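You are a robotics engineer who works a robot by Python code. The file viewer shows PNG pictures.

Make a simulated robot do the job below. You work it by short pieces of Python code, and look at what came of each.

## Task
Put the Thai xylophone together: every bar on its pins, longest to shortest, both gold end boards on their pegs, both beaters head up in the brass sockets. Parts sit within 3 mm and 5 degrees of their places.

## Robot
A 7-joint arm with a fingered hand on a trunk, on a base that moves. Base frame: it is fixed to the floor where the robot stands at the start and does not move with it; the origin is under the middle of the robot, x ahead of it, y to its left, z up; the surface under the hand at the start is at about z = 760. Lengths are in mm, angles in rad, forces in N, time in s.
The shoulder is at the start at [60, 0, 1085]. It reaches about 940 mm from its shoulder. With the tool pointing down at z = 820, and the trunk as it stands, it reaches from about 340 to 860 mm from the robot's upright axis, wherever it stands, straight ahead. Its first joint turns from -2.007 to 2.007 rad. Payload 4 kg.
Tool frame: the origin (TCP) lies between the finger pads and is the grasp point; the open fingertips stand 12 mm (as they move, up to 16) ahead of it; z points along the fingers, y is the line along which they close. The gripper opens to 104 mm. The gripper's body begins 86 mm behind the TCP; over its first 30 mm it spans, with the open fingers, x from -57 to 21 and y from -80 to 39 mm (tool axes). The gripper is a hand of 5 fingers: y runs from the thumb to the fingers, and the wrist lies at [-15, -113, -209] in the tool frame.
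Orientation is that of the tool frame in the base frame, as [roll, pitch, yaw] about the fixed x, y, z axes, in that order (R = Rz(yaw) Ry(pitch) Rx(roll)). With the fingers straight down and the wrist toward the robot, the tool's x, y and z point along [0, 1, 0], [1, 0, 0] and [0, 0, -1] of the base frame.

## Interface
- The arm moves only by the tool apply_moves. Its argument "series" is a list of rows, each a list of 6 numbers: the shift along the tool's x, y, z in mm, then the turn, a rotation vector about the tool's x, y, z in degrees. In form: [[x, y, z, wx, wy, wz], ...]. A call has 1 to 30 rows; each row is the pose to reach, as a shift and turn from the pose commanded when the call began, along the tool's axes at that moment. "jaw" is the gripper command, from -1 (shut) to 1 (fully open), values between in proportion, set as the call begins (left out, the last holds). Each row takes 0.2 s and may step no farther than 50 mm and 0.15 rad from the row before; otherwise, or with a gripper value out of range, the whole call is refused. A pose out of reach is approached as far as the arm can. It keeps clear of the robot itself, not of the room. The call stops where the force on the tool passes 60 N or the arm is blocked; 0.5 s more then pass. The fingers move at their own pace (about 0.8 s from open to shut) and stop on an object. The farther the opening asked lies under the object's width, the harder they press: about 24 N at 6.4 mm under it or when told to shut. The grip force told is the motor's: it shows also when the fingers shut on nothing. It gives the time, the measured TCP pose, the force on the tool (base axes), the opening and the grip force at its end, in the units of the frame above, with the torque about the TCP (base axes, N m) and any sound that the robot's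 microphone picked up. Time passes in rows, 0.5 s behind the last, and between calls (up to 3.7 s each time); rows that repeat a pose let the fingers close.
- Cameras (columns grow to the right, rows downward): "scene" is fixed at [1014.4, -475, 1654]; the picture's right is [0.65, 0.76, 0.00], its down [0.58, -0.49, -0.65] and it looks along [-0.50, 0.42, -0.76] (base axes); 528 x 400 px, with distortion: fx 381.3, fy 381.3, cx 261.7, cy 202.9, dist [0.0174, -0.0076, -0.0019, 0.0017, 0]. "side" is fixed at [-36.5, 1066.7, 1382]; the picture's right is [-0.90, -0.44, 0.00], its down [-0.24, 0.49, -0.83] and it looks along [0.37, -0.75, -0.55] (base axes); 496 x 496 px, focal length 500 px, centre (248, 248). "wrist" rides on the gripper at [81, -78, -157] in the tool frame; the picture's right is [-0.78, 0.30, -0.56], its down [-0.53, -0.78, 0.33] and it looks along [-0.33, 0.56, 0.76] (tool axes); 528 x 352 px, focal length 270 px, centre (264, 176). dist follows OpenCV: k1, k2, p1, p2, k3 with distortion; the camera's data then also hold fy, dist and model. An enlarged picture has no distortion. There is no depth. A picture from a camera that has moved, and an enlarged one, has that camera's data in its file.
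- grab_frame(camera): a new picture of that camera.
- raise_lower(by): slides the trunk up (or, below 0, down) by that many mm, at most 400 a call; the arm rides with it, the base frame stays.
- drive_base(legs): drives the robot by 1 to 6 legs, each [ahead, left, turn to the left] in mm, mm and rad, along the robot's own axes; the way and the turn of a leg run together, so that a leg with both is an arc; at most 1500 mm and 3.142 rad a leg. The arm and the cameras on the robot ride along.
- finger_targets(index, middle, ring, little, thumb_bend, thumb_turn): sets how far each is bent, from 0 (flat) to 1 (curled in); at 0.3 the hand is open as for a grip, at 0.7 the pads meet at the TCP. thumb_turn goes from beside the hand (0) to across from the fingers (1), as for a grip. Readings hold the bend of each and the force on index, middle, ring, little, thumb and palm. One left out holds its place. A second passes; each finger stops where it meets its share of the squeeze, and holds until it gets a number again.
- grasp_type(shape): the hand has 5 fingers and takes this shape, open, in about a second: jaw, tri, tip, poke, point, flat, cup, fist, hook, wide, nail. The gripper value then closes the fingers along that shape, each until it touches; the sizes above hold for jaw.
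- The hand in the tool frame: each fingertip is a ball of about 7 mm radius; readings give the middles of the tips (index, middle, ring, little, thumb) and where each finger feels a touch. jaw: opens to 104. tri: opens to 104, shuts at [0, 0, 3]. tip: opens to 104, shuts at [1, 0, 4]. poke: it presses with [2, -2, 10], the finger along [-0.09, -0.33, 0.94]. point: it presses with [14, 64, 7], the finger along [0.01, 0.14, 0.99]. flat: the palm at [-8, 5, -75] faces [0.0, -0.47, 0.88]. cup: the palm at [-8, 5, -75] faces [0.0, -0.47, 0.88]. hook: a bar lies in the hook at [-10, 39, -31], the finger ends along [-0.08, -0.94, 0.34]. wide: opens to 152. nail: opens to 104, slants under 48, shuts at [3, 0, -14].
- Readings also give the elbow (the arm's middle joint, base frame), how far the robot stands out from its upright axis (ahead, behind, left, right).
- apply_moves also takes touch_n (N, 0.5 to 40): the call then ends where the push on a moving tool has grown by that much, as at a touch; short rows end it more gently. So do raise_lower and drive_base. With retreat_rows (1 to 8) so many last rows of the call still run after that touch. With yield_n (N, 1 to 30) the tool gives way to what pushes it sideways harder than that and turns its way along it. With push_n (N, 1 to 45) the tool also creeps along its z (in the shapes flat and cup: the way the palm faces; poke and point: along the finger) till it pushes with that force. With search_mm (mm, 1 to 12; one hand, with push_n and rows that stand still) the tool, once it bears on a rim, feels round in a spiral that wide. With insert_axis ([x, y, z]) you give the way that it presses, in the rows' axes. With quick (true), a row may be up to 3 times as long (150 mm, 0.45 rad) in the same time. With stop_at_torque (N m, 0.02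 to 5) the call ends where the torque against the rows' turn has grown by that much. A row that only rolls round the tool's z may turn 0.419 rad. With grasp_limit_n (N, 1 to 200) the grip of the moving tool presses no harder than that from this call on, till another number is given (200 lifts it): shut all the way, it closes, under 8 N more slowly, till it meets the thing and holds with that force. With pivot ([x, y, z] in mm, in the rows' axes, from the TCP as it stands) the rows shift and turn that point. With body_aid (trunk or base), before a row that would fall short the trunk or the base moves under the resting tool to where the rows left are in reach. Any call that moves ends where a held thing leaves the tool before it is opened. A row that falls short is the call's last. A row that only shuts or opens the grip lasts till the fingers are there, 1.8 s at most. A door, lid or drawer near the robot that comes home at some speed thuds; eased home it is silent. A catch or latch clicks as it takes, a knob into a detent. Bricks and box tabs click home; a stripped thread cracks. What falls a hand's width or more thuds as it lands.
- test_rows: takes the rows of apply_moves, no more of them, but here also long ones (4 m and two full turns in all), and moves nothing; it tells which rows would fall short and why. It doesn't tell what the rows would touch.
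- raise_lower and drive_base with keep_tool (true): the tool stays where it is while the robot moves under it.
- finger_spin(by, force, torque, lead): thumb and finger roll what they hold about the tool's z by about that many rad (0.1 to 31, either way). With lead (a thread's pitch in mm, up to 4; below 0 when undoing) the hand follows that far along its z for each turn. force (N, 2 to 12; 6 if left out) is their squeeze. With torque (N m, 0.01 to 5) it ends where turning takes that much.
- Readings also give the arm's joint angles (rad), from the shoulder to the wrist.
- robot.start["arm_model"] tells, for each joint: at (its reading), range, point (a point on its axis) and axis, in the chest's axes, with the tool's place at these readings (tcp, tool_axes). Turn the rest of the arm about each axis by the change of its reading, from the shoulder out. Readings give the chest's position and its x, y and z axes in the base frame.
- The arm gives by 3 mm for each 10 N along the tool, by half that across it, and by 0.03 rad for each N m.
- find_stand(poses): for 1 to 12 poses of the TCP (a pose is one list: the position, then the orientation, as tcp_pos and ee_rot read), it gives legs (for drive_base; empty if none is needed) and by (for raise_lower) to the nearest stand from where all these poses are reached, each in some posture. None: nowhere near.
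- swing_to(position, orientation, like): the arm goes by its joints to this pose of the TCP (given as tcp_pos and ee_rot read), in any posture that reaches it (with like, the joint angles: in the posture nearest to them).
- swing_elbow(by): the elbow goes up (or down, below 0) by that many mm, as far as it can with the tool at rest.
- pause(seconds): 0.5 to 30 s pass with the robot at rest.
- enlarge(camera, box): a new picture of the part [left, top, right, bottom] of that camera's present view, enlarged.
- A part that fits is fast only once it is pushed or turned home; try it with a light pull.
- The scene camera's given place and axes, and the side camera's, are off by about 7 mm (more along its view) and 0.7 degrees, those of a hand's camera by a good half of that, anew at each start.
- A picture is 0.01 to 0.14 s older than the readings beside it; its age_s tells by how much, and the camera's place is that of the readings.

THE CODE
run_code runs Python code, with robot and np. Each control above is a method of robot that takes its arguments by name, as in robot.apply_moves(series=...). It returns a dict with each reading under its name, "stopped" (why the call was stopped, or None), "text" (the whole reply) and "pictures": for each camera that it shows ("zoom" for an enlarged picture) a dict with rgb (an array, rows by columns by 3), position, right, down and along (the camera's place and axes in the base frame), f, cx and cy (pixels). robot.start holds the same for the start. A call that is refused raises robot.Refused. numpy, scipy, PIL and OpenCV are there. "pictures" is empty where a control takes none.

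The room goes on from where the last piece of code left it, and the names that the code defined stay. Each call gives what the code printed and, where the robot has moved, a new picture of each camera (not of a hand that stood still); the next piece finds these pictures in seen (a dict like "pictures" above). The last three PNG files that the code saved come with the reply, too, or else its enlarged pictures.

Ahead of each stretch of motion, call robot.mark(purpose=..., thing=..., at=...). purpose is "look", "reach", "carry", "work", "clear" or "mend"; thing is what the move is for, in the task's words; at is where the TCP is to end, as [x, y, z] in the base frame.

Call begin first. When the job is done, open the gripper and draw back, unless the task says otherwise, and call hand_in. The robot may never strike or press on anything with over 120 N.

Request:
begin()

```text
The code runs in /workdir/runs/start0.
time: 0.0
tcp_pos: [346.2, -268.9, 1055.4]
ee_rot: [-3.141, 0.002, 1.572]
wrist_force: [0.5, -0.3, -0.6]
torque: [0.0, 0.02, -0.01]
grip_width: 103.7
gripper_force: 0.0
shape: jaw
bend: [0.3, 0.3, 0.3, 0.3, 0.3, 0.97]
finger forces: [0.0, 0.1, 0.0, 0.0, 0.0, 0.0]
fingertips: [[5.4, 58.6, 3.2], [-10.5, 58.9, 4.2], [-28.0, 59.4, 0.2], [-43.1, 56.8, -19.6], [0.1, -59.3, 2.0]]
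joint angles: [0.524, 0.082, -0.525, 2.004, -2.339, -0.876, 1.63]
elbow: [83.9, -11.7, 1432.6]
trunk travel left (down, up): [-665.0, 325.0]
robot x, y, heading: [-2.3, -1.1, -0.003]
stands out: [422.0, 276.0, 276.0, 331.0]
chest position: [0.3, -0.7, 1084.6]
chest axes: [[1.0, 0.0, -0.0005], [0.0, 1.0, 0.0], [0.0005, 0.0, 1.0]]
at 0 s; pictures: scene, wrist, side
```

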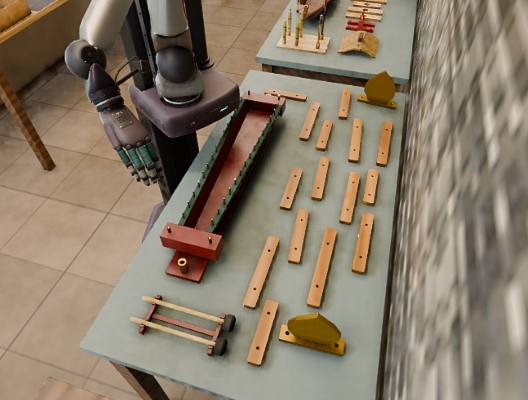

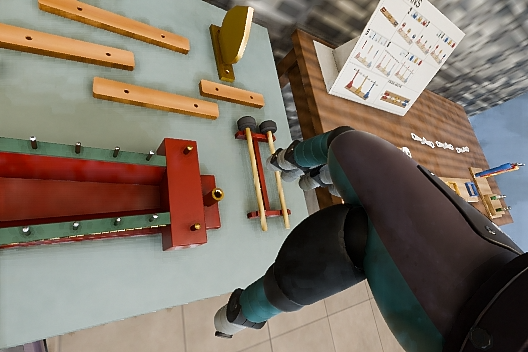

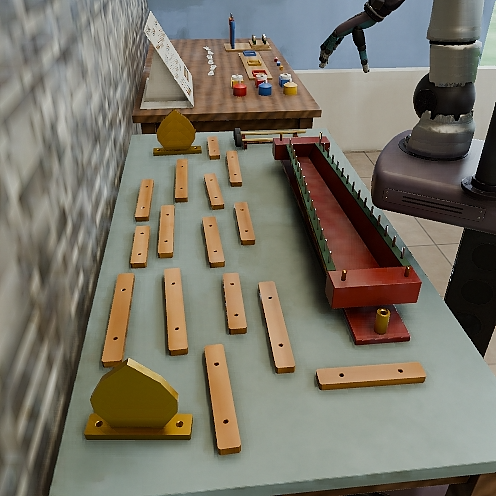

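```python
import json, os
print(os.getcwd())
st=robot.start
print(st.keys())
for k,v in st.items():
    if k!='pictures' and k!='text': print(k, v)
for c,p in st['pictures'].items():
    print(c, {k:(v.shape if k=='rgb' else v) for k,v in p.items()})
```

```text
/workdir/runs/start0
dict_keys(['stopped', 'text', 'time', 'tcp_pos', 'ee_rot', 'wrist_force', 'torque', 'grip_width', 'gripper_force', 'shape', 'bend', 'finger forces', 'fingertips', 'joint angles', 'elbow', 'trunk travel left (down, up)', 'robot x, y, heading', 'stands out', 'chest position', 'chest axes', 'pictures', 'arm_model'])
stopped None
time 0.0
tcp_pos [346.2, -268.9, 1055.4]
ee_rot [-3.141, 0.002, 1.572]
wrist_force [0.5, -0.3, -0.6]
torque [0.0, 0.02, -0.01]
grip_width 103.7
gripper_force 0.0
shape jaw
bend [0.3, 0.3, 0.3, 0.3, 0.3, 0.97]
finger forces [0.0, 0.1, 0.0, 0.0, 0.0, 0.0]
fingertips [[5.4, 58.6, 3.2], [-10.5, 58.9, 4.2], [-28.0, 59.4, 0.2], [-43.1, 56.8, -19.6], [0.1, -59.3, 2.0]]
joint angles [0.524, 0.082, -0.525, 2.004, -2.339, -0.876, 1.63]
elbow [83.9, -11.7, 1432.6]
trunk travel left (down, up) [-665.0, 325.0]
robot x, y, heading [-2.3, -1.1, -0.003]
stands out [422.0, 276.0, 276.0, 331.0]
chest position [0.3, -0.7, 1084.6]
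chest axes [[1.0, 0.0, -0.0005], [0.0, 1.0, 0.0], [0.0005, 0.0, 1.0]]
arm_model {'at': [0.5229, 0.08273, -0.52552, 2.00399, -2.33892, -0.8765, 1.62944], 'range': [[-1.95477, 1.95477], [-0.31416, 2.70526], [-2.56563, 2.56563], [0.03491, 2.6529], [-2.86234, 2.86234], [-2.00713, 2.00713], [-3.00197, 3.00197]], 'point': [[59.5, 0.0, -99.9], [59.4, 0.0, 0.1], [66.9, -4.3, 104.8], [84.3, -14.4, 349.0], [131.5, -100.4, 294.9], [231.6, -283.2, 179.9], [273.7, -283.3, 124.0]], 'axis': [[0.0005, 0.0, -1.0], [0.4994, 0.8664, 0.0002], [0.0711, -0.0413, 0.9966], [0.8652, 0.4998, -0.0411], [0.4207, -0.7679, -0.483], [-0.7974, -0.0591, -0.6006], [0.6017, -0.0013, -0.7987]], 'slides': [False, False, False, False, False, False, False], 'tcp': [345.0, -268.5, -29.3], 'tool_axes': [[0.0004, 1.0, -0.0013], [1.0, -0.0004, -0.0002], [-0.0002, -0.0013, -1.0]]}
scene {'position': array([1014.4, -475. , 1654. ]), 'right': array([0.6459, 0.7634, 0.    ]), 'down': array([ 0.5799, -0.4906, -0.6503]), 'along': array([-0.4965,  0.42  , -0.7596]), 'f': 381.3, 'cx': 261.7, 'cy': 202.9, 'fy': 381.3, 'dist': array([ 0.0174, -0.0076, -0.0019,  0.0017,  0.    ]), 'model': 'radial', 'age_s': 0.094, 'rgb': (400, 528, 3)}
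wrist {'position': array([ 267.7, -186.5, 1212.9]), 'right': array([ 0.2978, -0.7746,  0.5579]), 'down': array([-0.7776, -0.5359, -0.329 ]), 'along': array([ 0.5538, -0.3359, -0.7619]), 'f': 270.0, 'cx': 264.0, 'cy': 176.0, 'age_s': 0.048, 'rgb': (352, 528, 3)}
side {'position': array([ -36.5, 1066.7, 1382. ]), 'right': array([-0.8964, -0.4432,  0.    ]), 'down': array([-0.244 ,  0.4936, -0.8348]), 'along': array([ 0.37  , -0.7483, -0.5506]), 'f': 500.2, 'cx': 248.0, 'cy': 248.0, 'age_s': 0.088, 'rgb': (496, 496, 3)}
at 0 s; pictures: none, as the robot has not moved
```

```python
r1=robot.enlarge(camera='scene', box=[120,220,380,400])
r2=robot.enlarge(camera='scene', box=[160,60,420,260])
for r in (r1,r2):
    print(r['text'])
    print({k:(v.shape if k=='rgb' else v) for k,v in r['pictures']['zoom'].items()})
```

```text
2.03 times; it has an f, cx and cy of its own
{'position': array([1014.4, -475. , 1654. ]), 'right': array([0.6459, 0.7634, 0.    ]), 'down': array([ 0.5799, -0.4906, -0.6503]), 'along': array([-0.4965,  0.42  , -0.7596]), 'f': 775.3, 'cx': 288.0, 'cy': -11.5, 'age_s': 0.094, 'rgb': (399, 528, 3)}
2.00 times; it has an f, cx and cy of its own
{'position': array([1014.4, -475. , 1654. ]), 'right': array([0.6459, 0.7634, 0.    ]), 'down': array([ 0.5799, -0.4906, -0.6503]), 'along': array([-0.4965,  0.42  , -0.7596]), 'f': 763.3, 'cx': 208.0, 'cy': 284.7, 'age_s': 0.094, 'rgb': (399, 528, 3)}
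at 0 s; pictures: 002_zoom.png, 003_zoom.png
```

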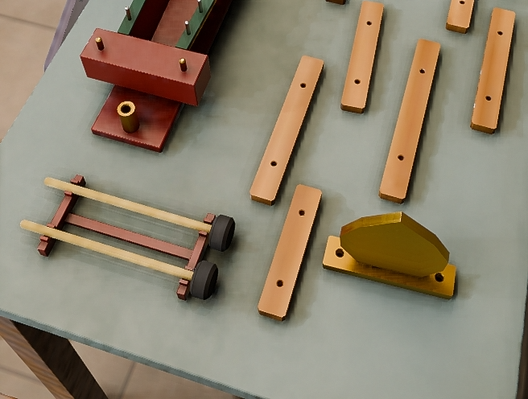

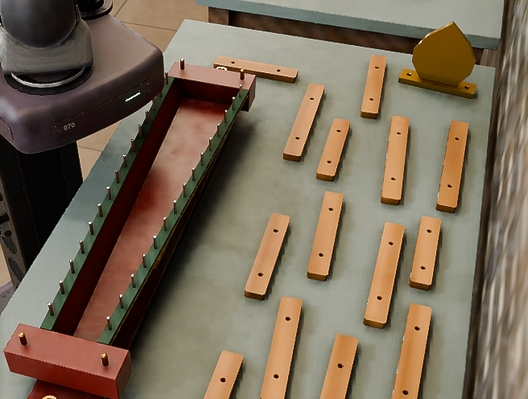

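```python
import cv2
from PIL import Image
from scipy.spatial.transform import Rotation as Rot
def cam_of(p):
    return dict(pos=np.array(p['position'],float), R=np.array([p['right'],p['down'],p['along']],float), f=float(p['f']), cx=float(p['cx']), cy=float(p['cy']))
def mosaic(camera, box, zoom=5, base=None):
    base = base or robot.grab_frame(camera=camera)['pictures'][camera]
    H,W=base['rgb'].shape[:2]
    f0,cx0,cy0=base['f'],base['cx'],base['cy']
    l,t,r,b=box
    F=f0*zoom
    CX=(cx0-l)*zoom; CY=(cy0-t)*zoom
    out=np.zeros((int((b-t)*zoom),int((r-l)*zoom),3),np.uint8)
    w=W/zoom; h=H/zoom
    nx=int(np.ceil((r-l)/(w*0.88))); ny=int(np.ceil((b-t)/(h*0.88)))
    best=np.full(out.shape[:2],-1.0,np.float32)
    for j in range(ny):
        for i in range(nx):
            x0=l+(r-l-w)*i/max(nx-1,1); y0=t+(b-t-h)*j/max(ny-1,1)
            x0=min(max(x0,0),W-w); y0=min(max(y0,0),H-h)
            z=robot.enlarge(camera=camera, box=[int(round(x0)),int(round(y0)),int(round(x0+w)),int(round(y0+h))])['pictures']['zoom']
            s=F/z['f']
            M=np.array([[s,0,CX-s*z['cx']],[0,s,CY-s*z['cy']]])
            im=cv2.warpAffine(z['rgb'],M,(out.shape[1],out.shape[0]),flags=cv2.INTER_CUBIC)
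            hh,ww=z['rgb'].shape[:2]
            yy,xx=np.mgrid[:hh,:ww]
            wt=np.minimum(np.minimum(xx,ww-1-xx),np.minimum(yy,hh-1-yy)).astype(np.float32)
            wt=cv2.warpAffine(wt,M,(out.shape[1],out.shape[0]),flags=cv2.INTER_LINEAR,borderValue=-1)
            m=wt>best
            out[m]=im[m]; best[m]=wt[m]
    c=cam_of(z); c.update(f=F,cx=CX,cy=CY); c['rgb']=out
    return c
import time
t0=time.time()
MS=mosaic('scene',[70,55,420,400],zoom=5); print(time.time()-t0)
MD=mosaic('side',[50,100,496,496],zoom=5); print(time.time()-t0)
MW0=mosaic('wrist',[0,0,330,290],zoom=4); print(time.time()-t0)
Image.fromarray(MS['rgb']).save('ms.png');Image.fromarray(MD['rgb']).save('md.png');Image.fromarray(MW0['rgb']).save('mw0.png')
```

```text
12.899973630905151
31.072657823562622
36.193124771118164
at 0 s; pictures: ms.png, mw0.png
```

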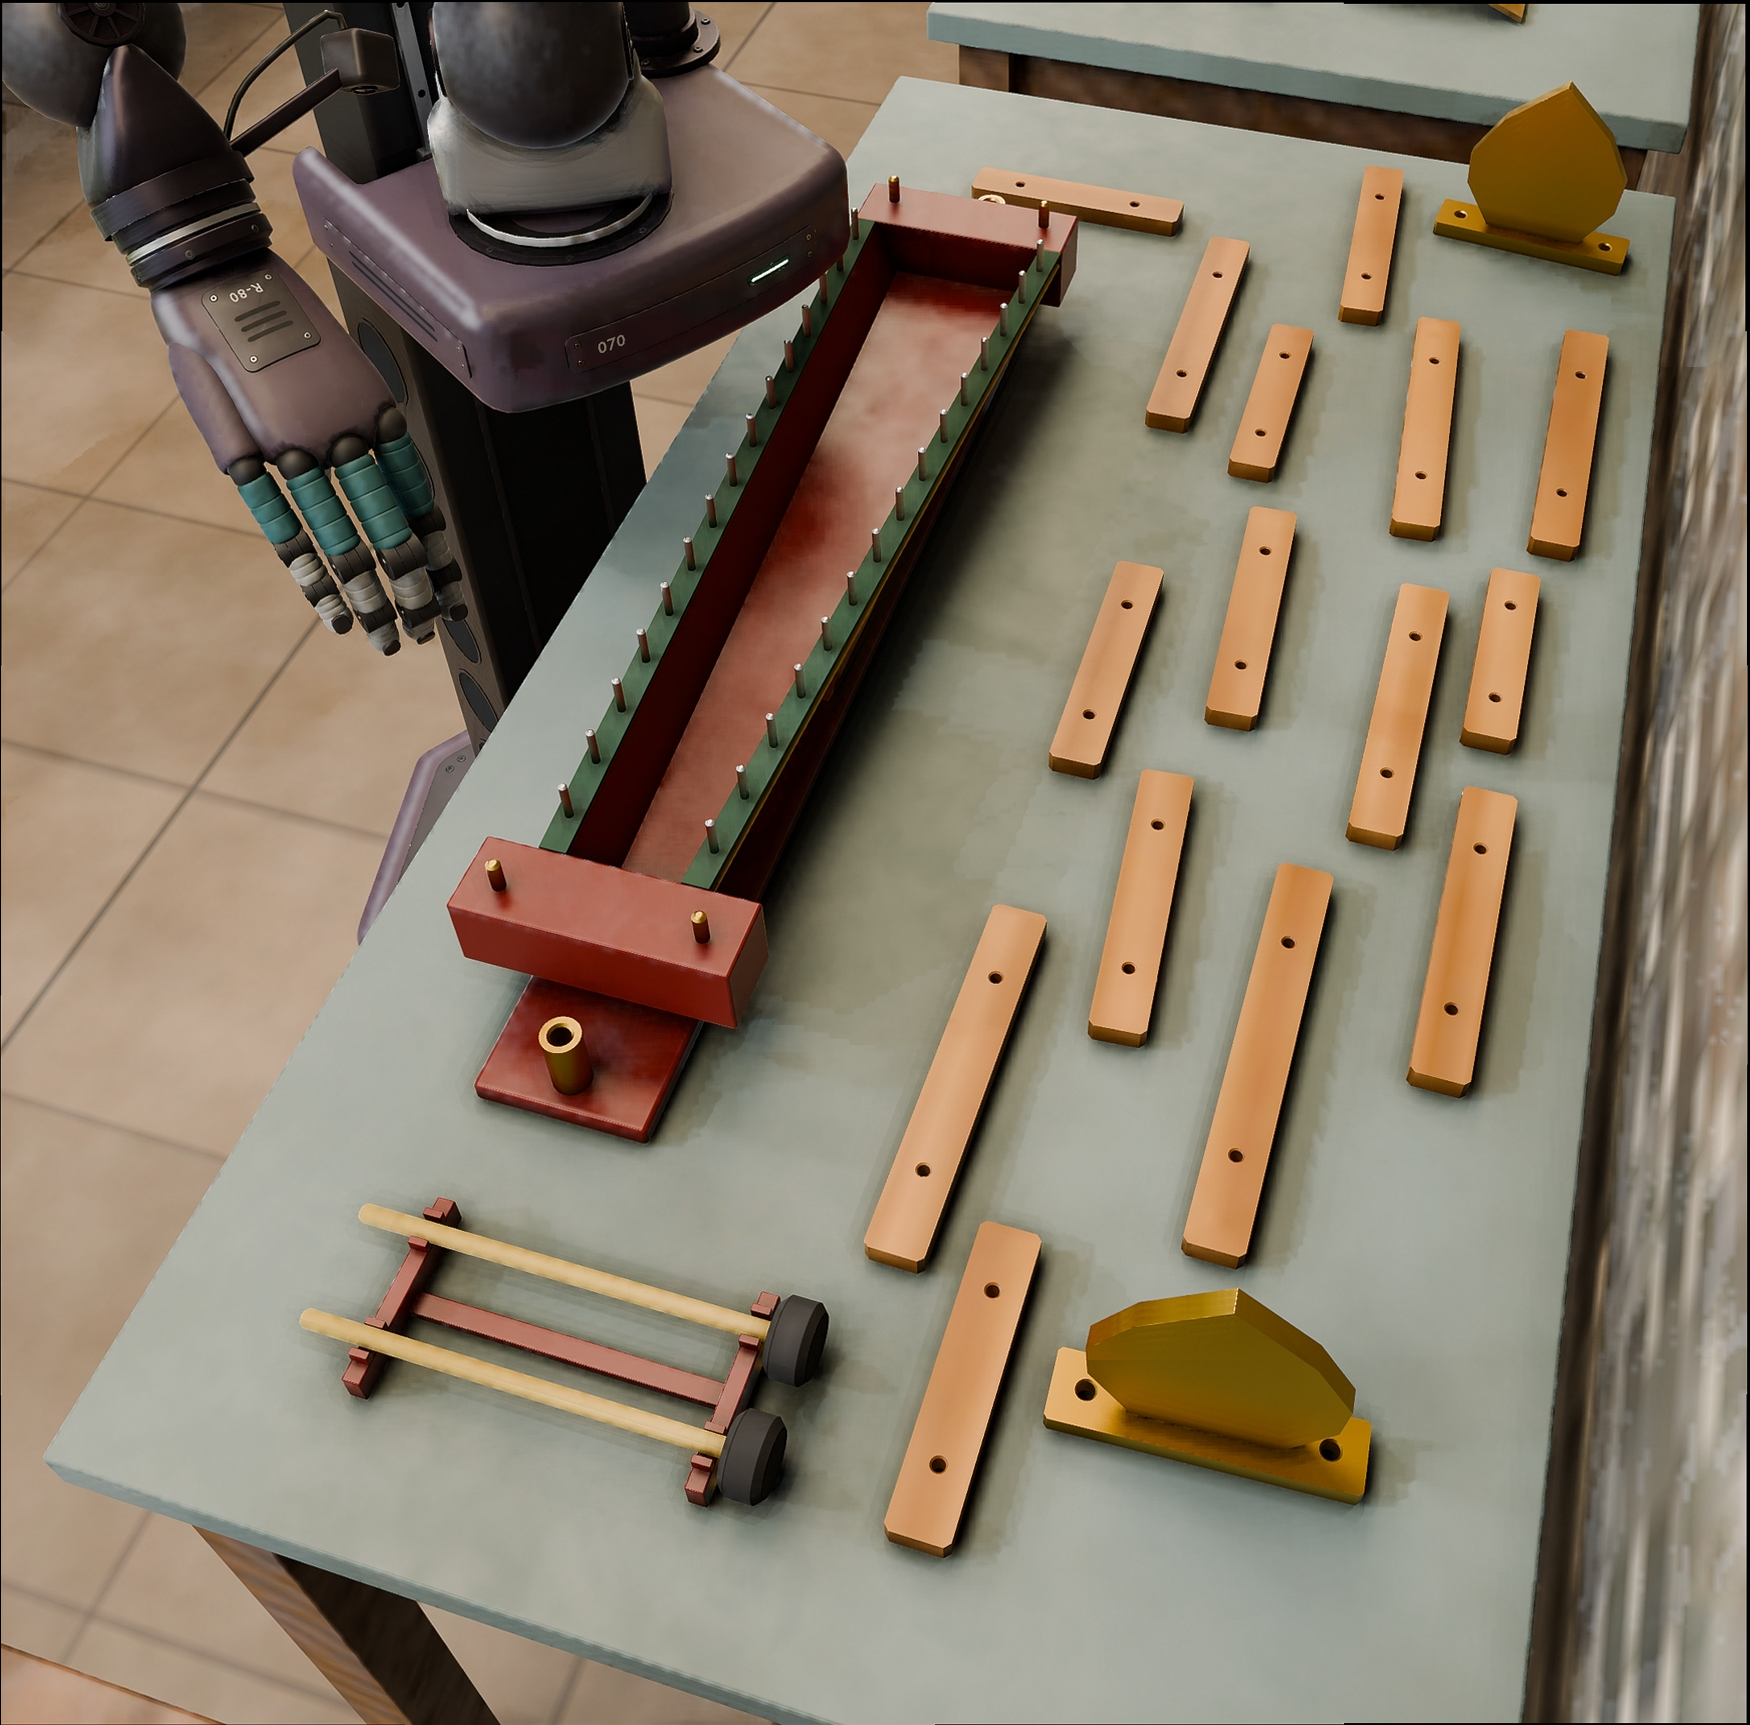

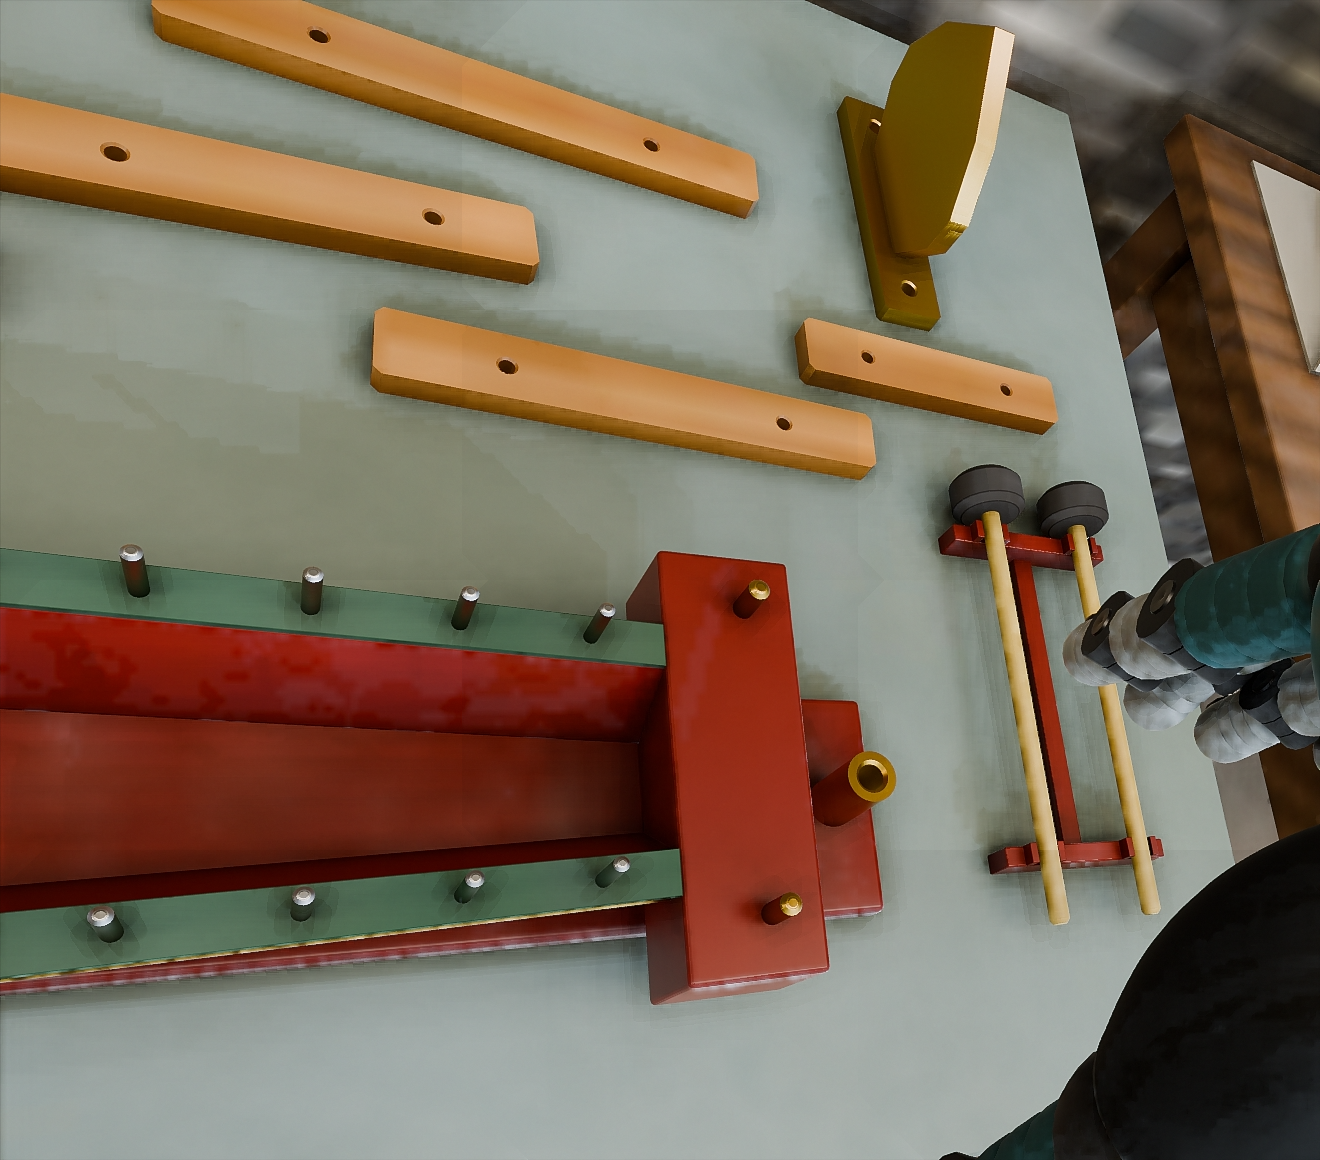

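View /workdir/runs/start0/md.png

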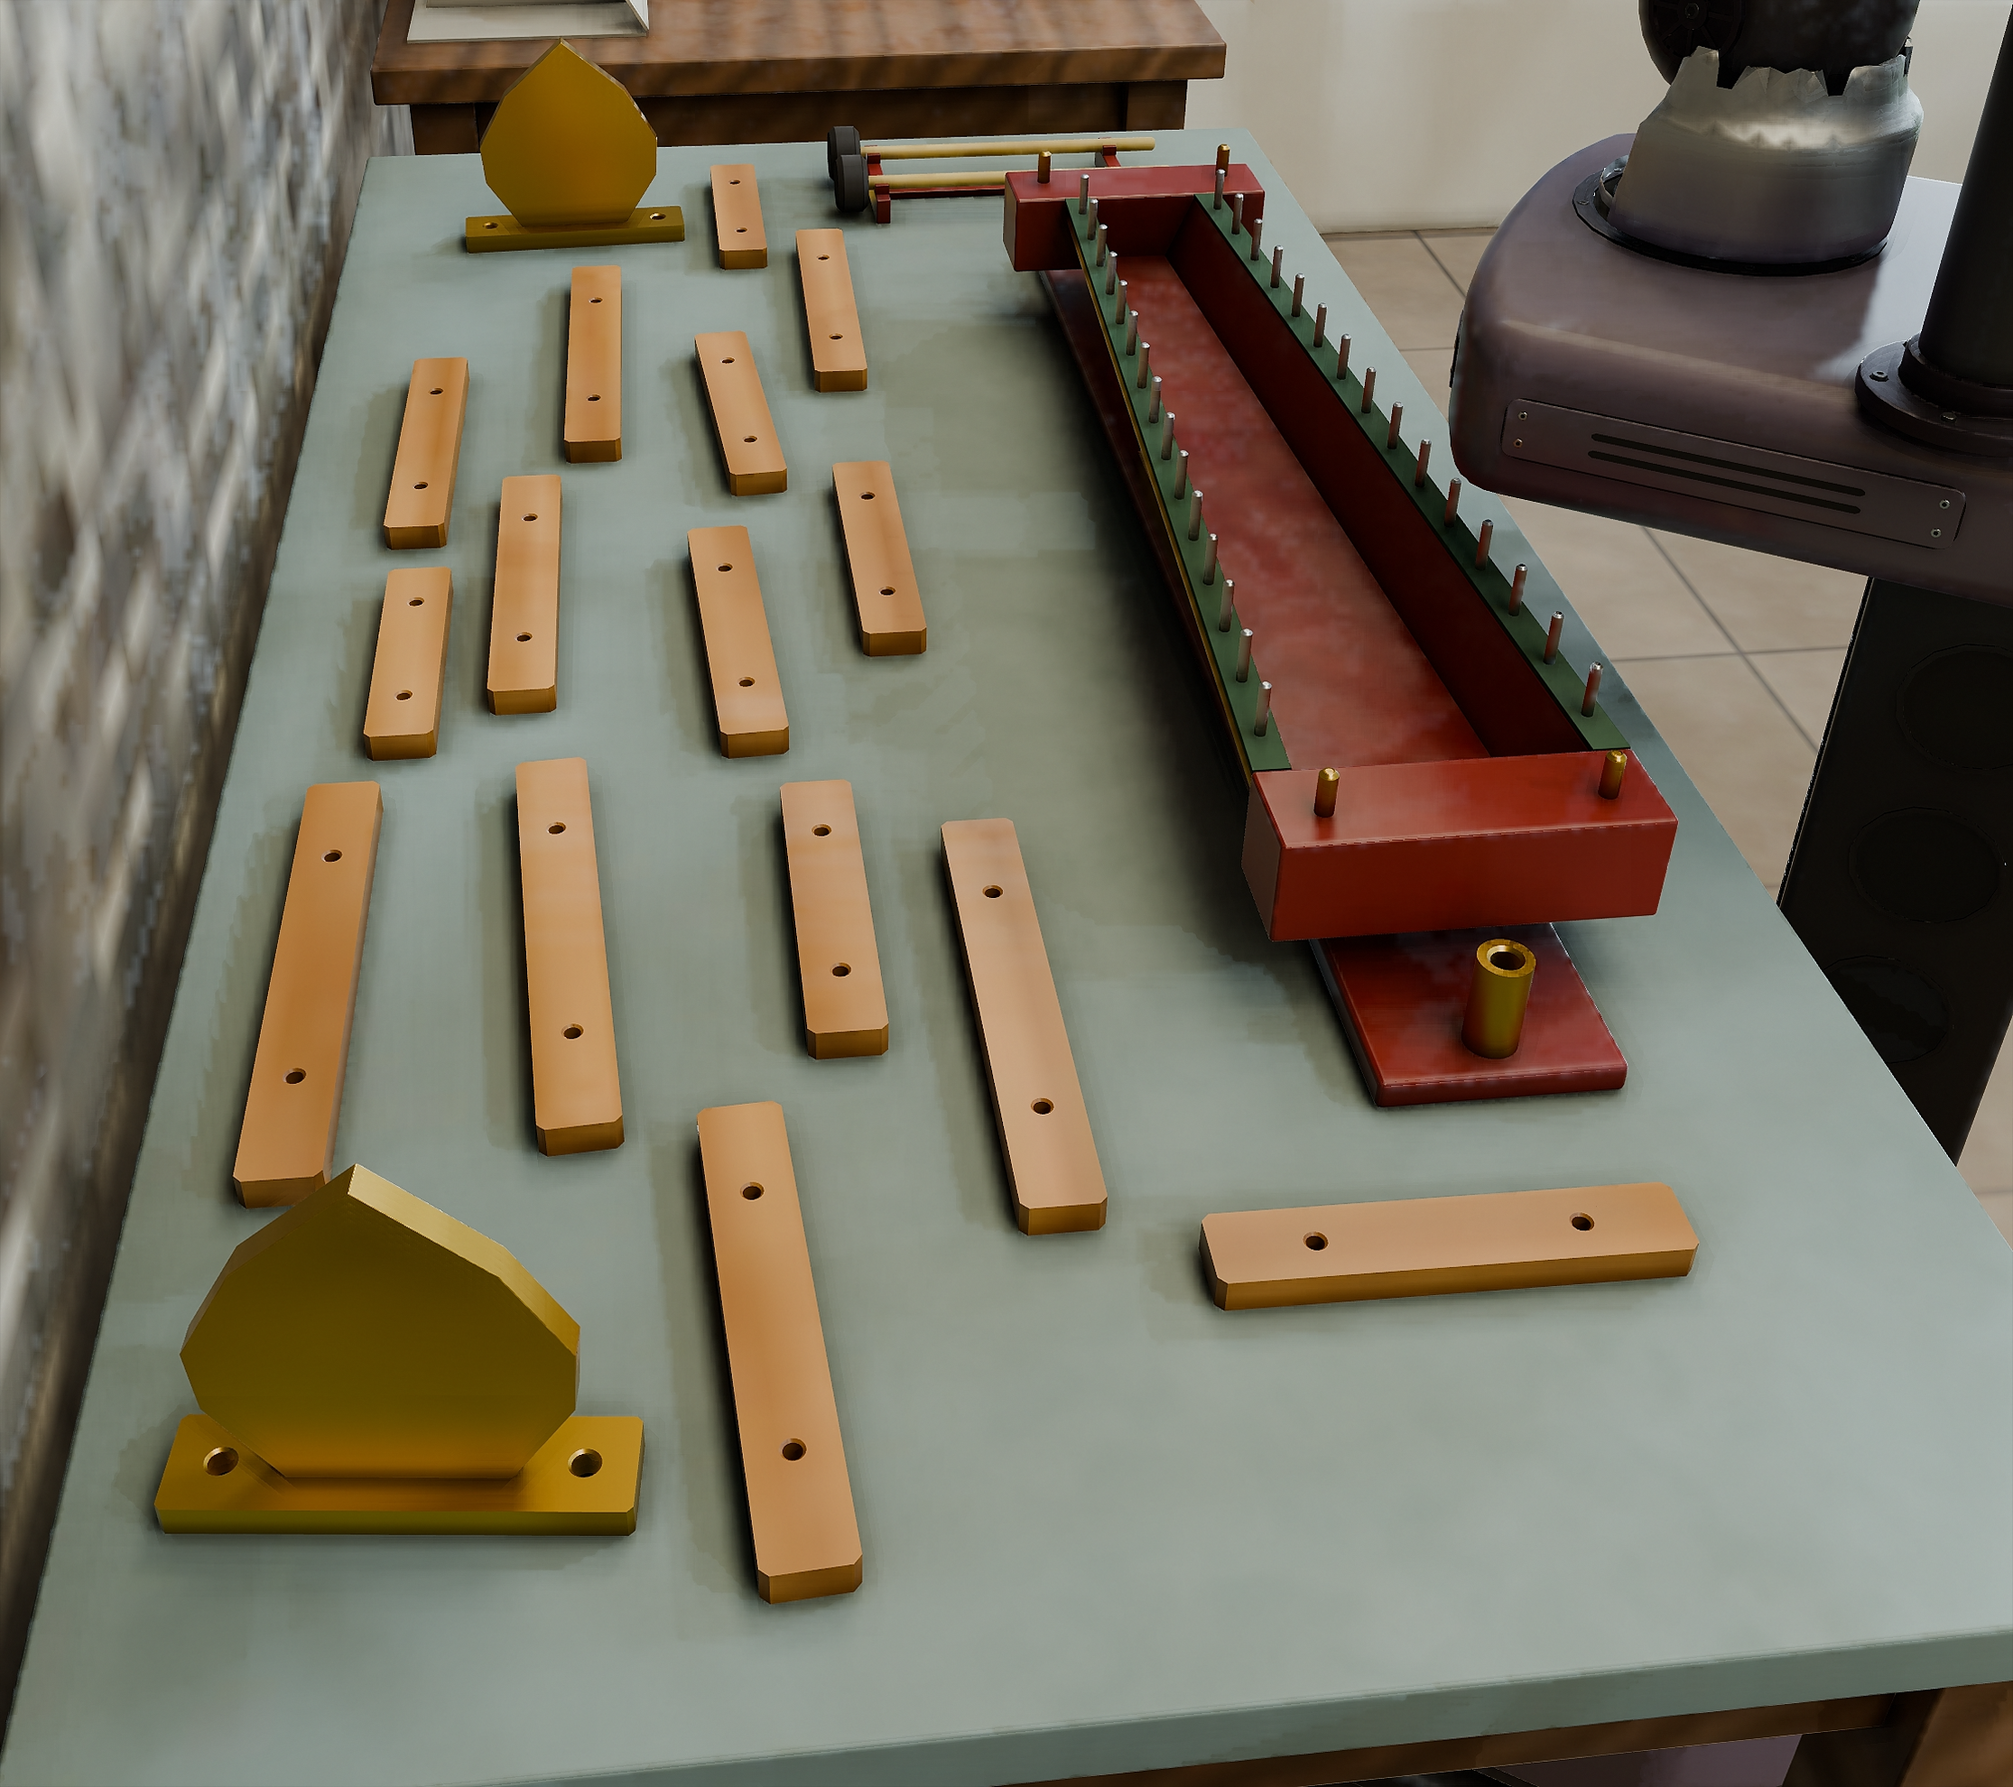

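```python
from scipy.optimize import least_squares
k=2230/2044
obs={'S':{}, 'D':{}, 'W':{}}
bars={'A':[((1020,184),(1606,1241)),((1135,204),(1336,1260))],
'B':[((1379,197),(805,1472)),((1366,276),(763,1210))],
'C':[((1217,274),(1058,1124)),((1181,373),(1008,905))],
'D':[((1284,355),(854,985)),((1260,433),(834,843))],
'E':[((1434,360),(582,1048)),((1420,475),(565,841))],
'F':[((1580,375),(300,1092)),((1561,492),(338,869))],
'G':[((1265,551),(758,692)),((1240,665),(736,576))],
'H':[((1127,604),(901,600)),((1088,714),(881,503))],
'I':[((1414,636),(532,647)),((1386,773),(538,525))],
'J':[((1510,605),(410,706)),((1494,697),(423,611))],
'K':[((1157,825),(762,446)),((1128,968),(739,366))],
'L':[((1479,848),(427,493)),((1451,1009),(443,397))],
'M':[((1287,942),(603,404)),((1235,1155),(605,305))],
'N':[((995,977),(849,342)),((922,1170),(836,261))],
'O':[((991,1290),(753,233)),((937,1464),(746,185))],
'P':[((1461,214),(594,1485)),((1605,246),(224,1483))],
'Q':[((1085,1389),(668,219)),((1329,1449),(498,229))],
'gL':[((894,179),(1640,768)),((1044,204),(1348,785))],
'gR':[((492,864),(1242,150)),((700,916),(1061,157))]}
for n,l in bars.items():
    for i,(s,d) in enumerate(l):
        obs['S'][n+str(i)]=np.array(s,float); obs['D'][n+str(i)]=np.array(d,float)*k
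sn=[(563,787),(590,733),(616,681),(641,632),(666,585),(688,540),(710,497),(730,456),(750,416),(770,378),(788,342),(806,307),None,None,(855,210)]
dn=[(1239,175),(1258,199),(1278,225),(1298,253),(1320,281),(1343,311),(1367,342),(1393,376),(1419,411),(1448,449),(1478,488),(1511,531),(1545,576),(1582,624),(1621,677)]
sf=[(710,822),(741,768),(770,716),(798,667),(825,620),(850,575),(875,531),(898,490),(921,450),(943,412),(964,375),(984,340),(1003,306),(1022,274),(1040,243)]
df=[(1101,180),(1110,204),(1119,230),(1129,258),(1140,287),(1151,318),(1163,350),(1175,385),(1188,421),(1202,460),(1216,501),(1232,545),(1248,592),(1267,642),(1286,696)]
for i in range(15):
    if sn[i]: obs['S'][f'n{i}']=np.array(sn[i],float); obs['D'][f'n{i}']=np.array(dn[i],float)*k
    obs['S'][f'f{i}']=np.array(sf[i],float); obs['D'][f'f{i}']=np.array(df[i],float)*k
obs['S']['sR']=np.array([560,1034.]); obs['W']['sR']=np.array([872,776.])
obs['S']['sL']=np.array([992,203.]); obs['D']['sL']=np.array([1529,972.])*k
for n,p in dict(N0=(507,366),N1=(784,423),O0=(867,357),O1=(1006,390),K0=(115,152),K1=(433,217),M0=(318,36),M1=(651,145),Q0=(909,288),gR0=(791,903),gR1=(759,589),n0=(622,863),n1=(475,879),n2=(303,895),n3=(100,916),f0=(607,609),f1=(471,593),f2=(313,574),f3=(131,552)).items():
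    obs['W'][n]=np.array(p,float)
cams0={'S':MS,'D':MD,'W':MW0}
def orth(R):
    u,s,vt=np.linalg.svd(R); return u@vt
def adj(c,x):
    d=dict(c); d['pos']=c['pos']+x[:3]; d['R']=orth(c['R'])@Rot.from_rotvec(x[3:6]).as_matrix().T; return d
def proj(c,P):
    q=(np.asarray(P,float)-c['pos'])@c['R'].T
    return np.stack([c['cx']+c['f']*q[...,0]/q[...,2], c['cy']+c['f']*q[...,1]/q[...,2]],-1)
def ray(c,uv):
    d=np.array([(uv[0]-c['cx'])/c['f'],(uv[1]-c['cy'])/c['f'],1])@c['R']; return d/np.linalg.norm(d)
def onz(c,uv,z):
    d=ray(c,uv); return c['pos']+d*(z-c['pos'][2])/d[2]
def tri(cs,uvs):
    A=np.zeros((3,3));b=np.zeros(3)
    for c,uv in zip(cs,uvs):
        d=ray(c,uv);M=np.eye(3)-np.outer(d,d);A+=M;b+=M@c['pos']
    return np.linalg.solve(A,b)
names=sorted({n for o in obs.values() for n in o})
P0=np.array([tri([cams0[c] for c in obs if n in obs[c]],[obs[c][n] for c in obs if n in obs[c]]) for n in names])
idx={n:i for i,n in enumerate(names)}
holes=[idx[n] for n in names if n[0] in 'ABCDEFGHIJKLMNO']
def res(x):
    cs={c:adj(cams0[c],x[6*i:6*i+6]) for i,c in enumerate('SDW')}
    P=x[18:].reshape(-1,3); r=[]
    for c in 'SDW':
        ns=list(obs[c]); r.append(((proj(cs[c],P[[idx[n] for n in ns]])-np.array([obs[c][n] for n in ns]))/1.0).ravel())
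    r+= [x[0:3]/6,x[3:6]/0.009,x[6:9]/6,x[9:12]/0.009,x[12:15]/3,x[15:18]/0.005]
    r.append((P[holes,2]-P[holes,2].mean())/0.3)
    return np.concatenate(r)
sol=least_squares(res,np.r_[np.zeros(18),P0.ravel()],x_scale='jac')
x=sol.x; print(np.round(x[:18].reshape(3,6),4), np.sqrt(np.mean(sol.fun**2)))
cams={c:adj(cams0[c],x[6*i:6*i+6]) for i,c in enumerate('SDW')}
PT={n:x[18:].reshape(-1,3)[i] for n,i in idx.items()}
np.set_printoptions(suppress=True,precision=2,linewidth=160)
for n in bars:
    a,b=PT[n+'0'],PT[n+'1']; print(n,a,b,'mid',(a+b)/2,'sep %.1f'%np.linalg.norm(a-b),'ang %.1f'%np.degrees(np.arctan2(*(a-b)[1::-1])))
for i in range(15):
    if f'n{i}' in PT:
        a,b=PT[f'f{i}'],PT[f'n{i}']; print(i,a,b,'mid',(a+b)/2,'sep %.1f'%np.linalg.norm(a-b),'ang %.1f'%np.degrees(np.arctan2(*(a-b)[1::-1])))
print(PT['sL'],PT['sR'])
```

```text
[[ 1.6139e+00 -2.8064e+00  3.7216e+00  3.5000e-03  1.0800e-02  1.0000e-04]
 [ 1.5550e-01 -2.8243e+00 -7.4270e-01 -1.5000e-03  5.0000e-03  3.4000e-03]
 [-4.4260e-01  1.4077e+00 -7.4460e-01  6.0000e-04 -5.5000e-03 -4.0000e-04]] 0.26057919869009466
A [ -7.69 450.13 774.54] [ 74.37 501.49 774.59] mid [ 33.34 475.81 774.57] sep 96.8 ang -148.0
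B [196.99 661.12 774.49] [263.41 570.6  774.52] mid [230.2  615.86 774.5 ] sep 112.3 ang 126.3
C [186.74 483.98 774.57] [256.33 375.54 774.57] mid [221.54 429.76 774.57] sep 128.8 ang 122.7
D [290.46 449.2  774.53] [341.25 370.74 774.46] mid [315.85 409.97 774.49] sep 93.5 ang 122.9
E [367.01 529.11 774.57] [445.66 422.37 774.54] mid [406.34 475.74 774.55] sep 132.6 ang 126.4
F [448.37 597.2  774.54] [520.79 482.5  774.59] mid [484.58 539.85 774.56] sep 135.6 ang 122.3
G [428.7  283.71 774.54] [491.87 195.24 774.5 ] mid [460.29 239.48 774.52] sep 108.7 ang 125.5
H [405.45 178.21 774.58] [460.21  92.98 774.56] mid [432.83 135.59 774.57] sep 101.3 ang 122.7
I [546.76 299.14 774.51] [612.27 197.53 774.55] mid [579.51 248.34 774.53] sep 120.9 ang 122.8
J [568.65 368.18 774.56] [614.41 296.19 774.54] mid [591.53 332.18 774.55] sep 85.3 ang 122.4
K [551.05  64.31 774.5 ] [614.04 -19.28 774.54] mid [582.54  22.52 774.52] sep 104.7 ang 127.0
L [686.   195.52 774.54] [747.98  96.39 774.57] mid [716.99 145.96 774.56] sep 116.9 ang 122.0
M [659.22  60.89 774.48] [734.15 -57.43 774.52] mid [696.69   1.73 774.5 ] sep 140.1 ang 122.3
N [570.69 -79.74 774.53] [ 636.17 -185.89  774.57] mid [ 603.43 -132.82  774.55] sep 124.7 ang 121.7
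O [ 708.46 -201.7   774.57] [ 756.87 -276.67  774.54] mid [ 732.66 -239.19  774.55] sep 89.2 ang 122.8
P [254.48 694.2  772.92] [358.26 745.91 773.27] mid [306.37 720.06 773.09] sep 115.9 ang -153.5
Q [ 774.67 -199.99  773.2 ] [ 868.98 -132.78  772.83] mid [ 821.82 -166.39  773.02] sep 115.8 ang -144.5
gL [ 29.37 289.53 863.72] [126.97 352.11 864.08] mid [ 78.17 320.82 863.9 ] sep 115.9 ang -147.3
gR [ 391.83 -273.92  863.93] [ 489.37 -210.88  863.73] mid [ 440.6  -242.4   863.83] sep 116.1 ang -147.1
0 [ 446.65 -173.04  869.33] [ 375.24 -219.25  869.15] mid [ 410.95 -196.14  869.24] sep 85.1 ang 32.9
1 [ 426.7  -138.62  869.57] [ 351.6  -186.76  869.18] mid [ 389.15 -162.69  869.37] sep 89.2 ang 32.7
2 [ 406.57 -103.79  869.73] [ 328.32 -153.92  869.35] mid [ 367.44 -128.85  869.54] sep 92.9 ang 32.6
3 [386.6  -69.07 869.62] [ 304.96 -121.28  868.86] mid [345.78 -95.17 869.24] sep 96.9 ang 32.6
4 [366.63 -34.84 869.56] [281.77 -88.46 869.1 ] mid [324.2  -61.65 869.33] sep 100.4 ang 32.3
5 [346.52  -0.42 869.38] [258.35 -56.14 869.12] mid [302.44 -28.28 869.25] sep 104.3 ang 32.3
6 [326.28  34.55 869.78] [235.24 -23.61 869.43] mid [280.76   5.47 869.6 ] sep 108.0 ang 32.6
7 [306.29  69.03 869.39] [211.62   8.68 869.14] mid [258.96  38.86 869.27] sep 112.3 ang 32.5
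8 [286.3  103.84 869.64] [188.66  41.42 869.48] mid [237.48  72.63 869.56] sep 115.9 ang 32.6
9 [266.18 138.65 869.5 ] [165.15  74.51 869.47] mid [215.66 106.58 869.48] sep 119.7 ang 32.4
10 [246.31 173.56 869.66] [142.17 106.56 869.64] mid [194.24 140.06 869.65] sep 123.8 ang 32.8
11 [226.17 208.16 869.53] [118.54 139.43 869.55] mid [172.35 173.79 869.54] sep 127.7 ang 32.6
14 [166.07 311.97 869.09] [ 48.77 237.28 869.39] mid [107.42 274.62 869.24] sep 139.1 ang 32.5
[ 45.44 371.61 816.91] [ 472.93 -293.02  816.77]
at 0 s; pictures: none, as the robot has not moved
```

```python
TH=np.radians(32.6)
U=np.array([np.cos(TH),np.sin(TH),0]);V=np.array([-np.sin(TH),np.cos(TH),0]);Z=np.array([0,0,1.])
def uv(P): P=np.asarray(P); return np.stack([P@U,P@V,P@Z],-1)
def xyz(u,v,z): return u*U+v*V+z*Z
def rect(c,o,e1,e2,w,h,s):
    # picture of the plane through o; columns along e1, rows along -e2; s px/mm
    a=(np.arange(int(w*s))-int(w*s)/2)/s; b=-(np.arange(int(h*s))-int(h*s)/2)/s
    A,B=np.meshgrid(a,b); P=o+A[...,None]*e1+B[...,None]*e2
    m=proj(c,P).astype(np.float32)
    return cv2.remap(c['rgb'],m[...,0],m[...,1],cv2.INTER_CUBIC)
def grid(im,s,step=10,col=(0,255,255)):
    im=im.copy();h,w=im.shape[:2]
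    for kx in range(-int(w/2/s/step),int(w/2/s/step)+1):
        X=int(round(w/2+kx*step*s)); cv2.line(im,(X,0),(X,8),col,1); cv2.putText(im,str(kx*step),(X-8,20),0,0.35,col,1)
        for ky in range(-int(h/2/s/step),int(h/2/s/step)+1):
            Y=int(round(h/2-ky*step*s)); cv2.circle(im,(X,Y),1,col,-1)
    for ky in range(-int(h/2/s/step),int(h/2/s/step)+1):
        Y=int(round(h/2-ky*step*s)); cv2.putText(im,str(ky*step),(2,Y+4),0,0.35,col,1)
    return im
def save(im,n): Image.fromarray(im).save(n)
ims=[]
for c,n in (('W','N'),('S','N'),('D','B')):
    a,b=PT[n+'0'],PT[n+'1']; e1=(a-b)/np.linalg.norm(a-b); e2=np.cross(Z,e1)
    ims.append(grid(rect(cams[c],(a+b)/2,e1,e2,250,60,6),6))
save(np.vstack(ims),'a.png')
# vertical plane through pins
ims=[]
for c,n in (('W','f2'),('W','n2'),('S','f1'),('D','n14'),('W','gR1'),('D','gL1')):
    o=PT[n]; d=o-cams[c]['pos']; d[2]=0; d/=np.linalg.norm(d); e1=np.cross(d,Z)
    ims.append(grid(rect(cams[c],o-Z*10,e1,Z,24,44,10),10,5))
save(np.hstack(ims),'b.png')
for n in bars: print(n,uv((PT[n+'0']+PT[n+'1'])/2))
for i in range(15):
    if f'n{i}' in PT: print(i,uv(PT[f'n{i}']),uv(PT[f'f{i}']))
print(uv(PT['sL']),uv(PT['sR']))
```

```text
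A [284.44 382.89 774.57]
B [525.74 394.81 774.5 ]
C [418.18 242.7  774.57]
D [486.97 175.21 774.49]
E [598.63 181.87 774.55]
F [699.09 193.72 774.56]
G [516.79 -46.24 774.52]
H [ 437.69 -118.97  774.57]
I [ 622.01 -103.01  774.53]
J [677.31 -38.85 774.55]
K [ 502.9  -294.89  774.52]
L [ 682.67 -263.33  774.56]
M [ 587.86 -373.9   774.5 ]
N [ 436.8  -437.    774.55]
O [ 488.37 -596.24  774.55]
P [646.05 441.55 773.09]
Q [ 602.7  -582.94  773.02]
gL [238.71 228.16 863.9 ]
gR [ 240.58 -441.59  863.83]
0 [ 198.   -386.88  869.15] [ 283.05 -386.41  869.33]
1 [ 195.59 -346.77  869.18] [ 284.79 -346.68  869.57]
2 [ 193.66 -306.56  869.35] [ 286.6  -306.48  869.73]
3 [ 191.57 -266.47  868.86] [ 288.48 -266.48  869.62]
4 [ 189.72 -226.33  869.1 ] [ 290.1  -226.87  869.56]
5 [ 187.4  -186.48  869.12] [ 291.7  -187.05  869.38]
6 [ 185.46 -146.63  869.43] [ 293.49 -146.69  869.78]
7 [ 182.96 -106.7   869.14] [ 295.23 -106.87  869.39]
8 [181.25 -66.75 869.48] [297.14 -66.77 869.64]
9 [179.27 -26.21 869.47] [298.94 -26.6  869.5 ]
10 [177.19  13.17 869.64] [301.02  13.51 869.66]
11 [174.98  53.6  869.55] [302.68  53.51 869.53]
14 [168.92 173.62 869.39] [307.99 173.35 869.09]
[238.49 288.58 816.91] [ 240.56 -501.65  816.77]
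at 0 s; pictures: a.png, b.png
```

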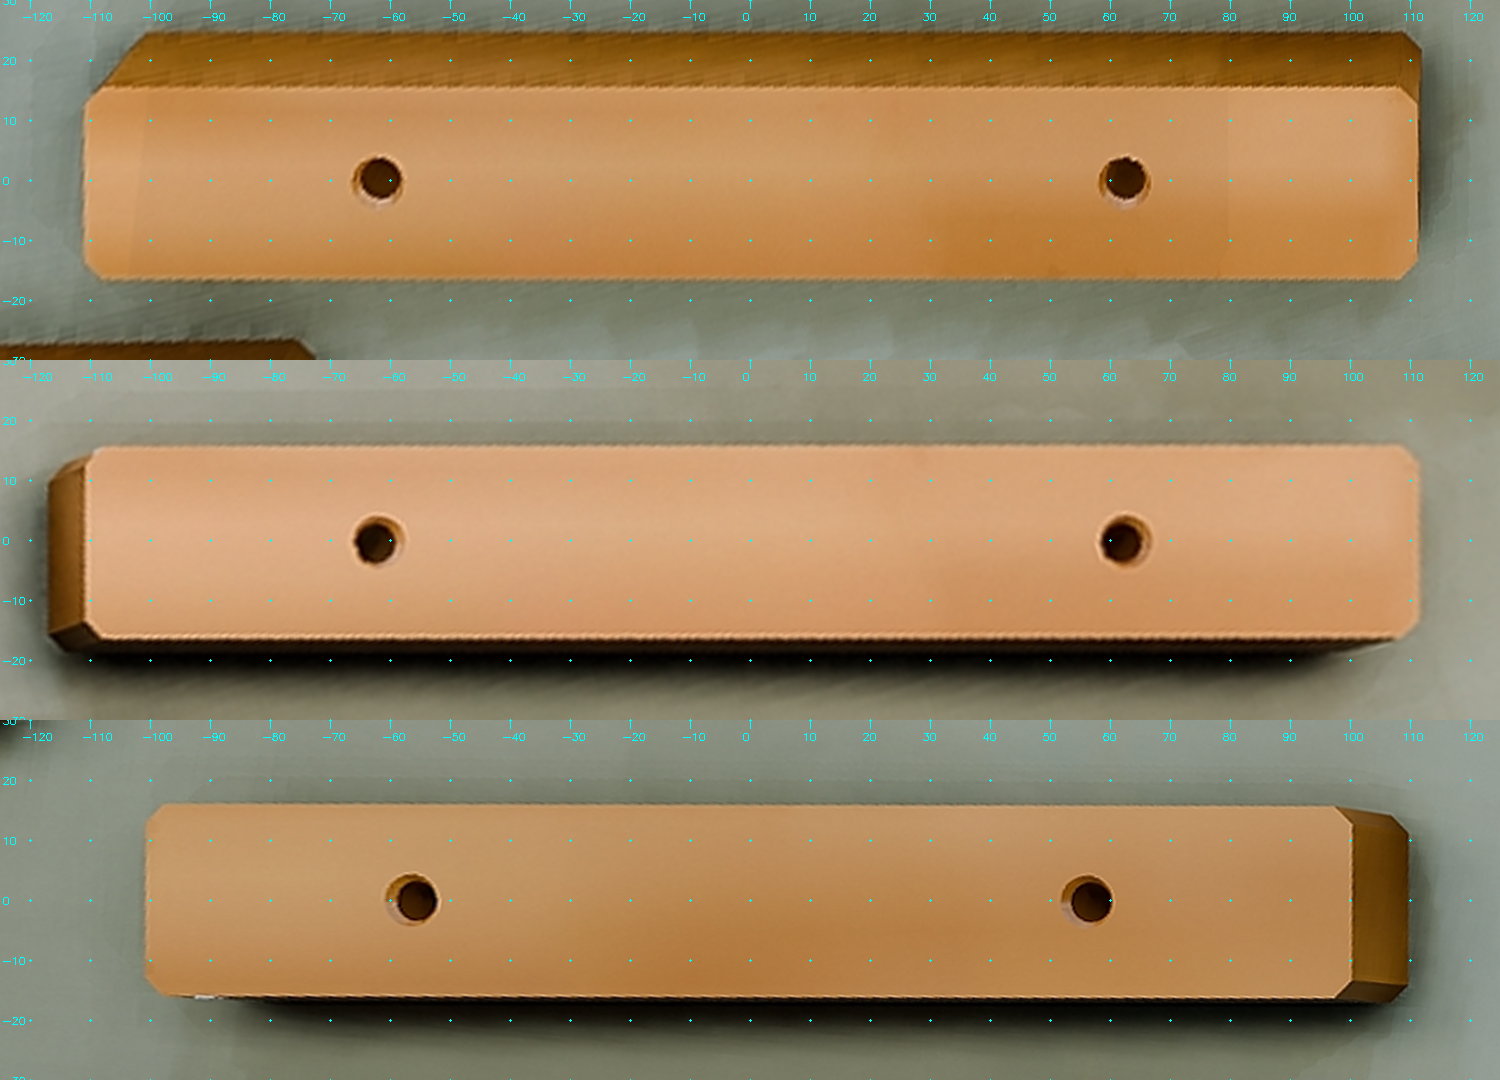

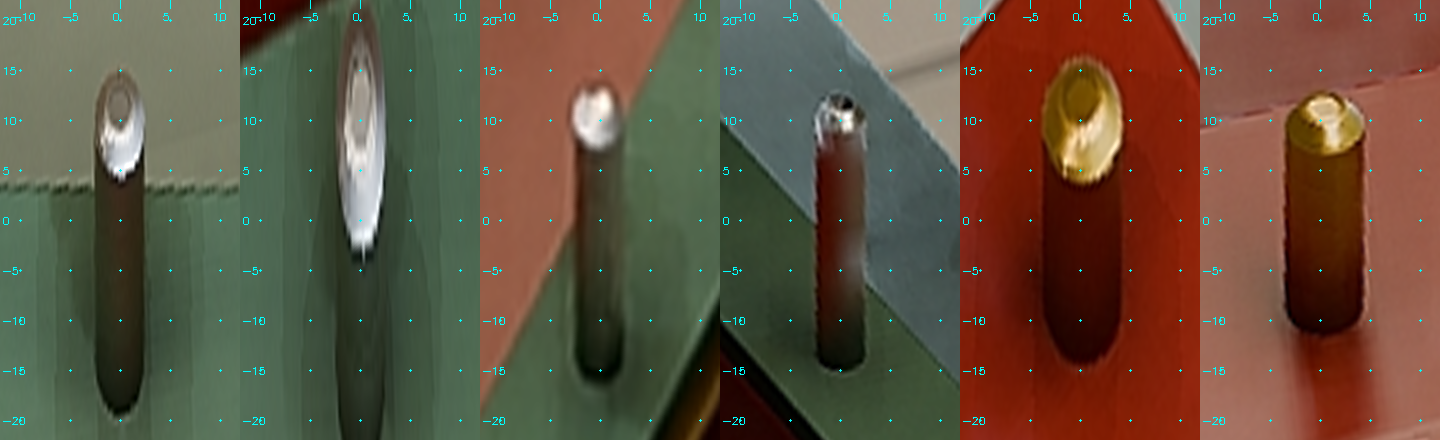

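```python
S,D,W=cams['S'],cams['D'],cams['W']
print('table corners', [uv(onz(S,p,760)).round(0) for p in [(1674,197),(1532,1700),(900,76),(43,1462)]])
print('table corners D', [uv(onz(D,np.array(p)*k,760)).round(0) for p in [(374,160),(1268,130),(2040,1655),(10,1740)]])
print('chest', tri([S,D],[(848,235),np.array((1488,484))*k]), tri([S,D],[(843,160),np.array((1487,330))*k]))
# wall by plane sweep
def full(cn,key):
    p=robot.grab_frame(camera=cn)['pictures'][cn]; c=dict(cams[key]); c.update(f=p['f'],cx=p['cx'],cy=p['cy'],rgb=p['rgb'])
    if 'dist' in p:
        K=np.array([[p['f'],0,p['cx']],[0,p['f'],p['cy']],[0,0,1]]); c['rgb']=cv2.undistort(p['rgb'],K,np.array(p['dist']))
    return c
Sf,Df,Wf=full('scene','S'),full('side','D'),full('wrist','W')
for uw in range(750,900,10):
    a=rect(Sf,xyz(uw,-100,950),V,Z,600,250,0.5).mean(2); b=rect(Df,xyz(uw,-100,950),V,Z,600,250,0.5).mean(2)
    a=cv2.GaussianBlur(a,(0,0),3)-cv2.GaussianBlur(a,(0,0),15); b=cv2.GaussianBlur(b,(0,0),3)-cv2.GaussianBlur(b,(0,0),15)
    print(uw, round(np.corrcoef(a.ravel(),b.ravel())[0,1],2),end='; ')
print()
# beaters
for nm,s_,w_ in [('tail1',(363,1213),(1059,919)),('tail2',(304,1317),(1151,909))]:
    print(nm,uv(tri([S,W],[s_,w_])))
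print('tail1 D', uv(tri([S,D],[(304,1317),np.array((1171,146))*k])))
print('Ptip',uv(tri([S,D],[(1571,83),np.array((361,1184))*k])),'Qtip',uv(tri([S,D],[(1238,1290),np.array((570,40))*k])))
ims=[grid(rect(c,xyz(270,-660,790),U,V,300,160,4),4,20) for c in (S,W)]
save(np.vstack(ims),'a.png')
ims=[]
for c,n in ((D,'P'),(S,'P'),(D,'Q')):
    a,b=PT[n+'0'],PT[n+'1']; e1=(b-a)/np.linalg.norm(a-b)
    ims.append(grid(rect(c,(a+b)/2+Z*50,e1,Z,170,170,3.5),3.5,10))
save(np.hstack(ims),'b.png')
```

```text
table corners [array([755., 544., 760.]), array([ 764., -657.,  760.]), array([ 79., 541., 760.]), array([  84., -758.,  760.])]
table corners D [array([ 760., -754.,  760.]), array([  81., -755.,  760.]), array([158., 543., 760.]), array([756., 508., 760.])]
chest [123.55 176.93 911.61] [135.53 167.94 977.6 ]
750 0.26; 760 -0.1; 770 -0.06; 780 0.64; 790 -0.17; 800 0.06; 810 -0.08; 820 0.06; 830 -0.02; 840 0.08; 850 -0.03; 860 -0.01; 870 0.07; 880 0.0; 890 0.07; 
tail1 [ 177.41 -608.58  783.36]
tail2 [ 177.57 -666.24  784.25]
tail1 D [ 176.56 -666.23  783.27]
Ptip [645.92 439.21 902.75] Qtip [ 602.73 -578.88  902.14]
at 0 s; pictures: a.png, b.png
```

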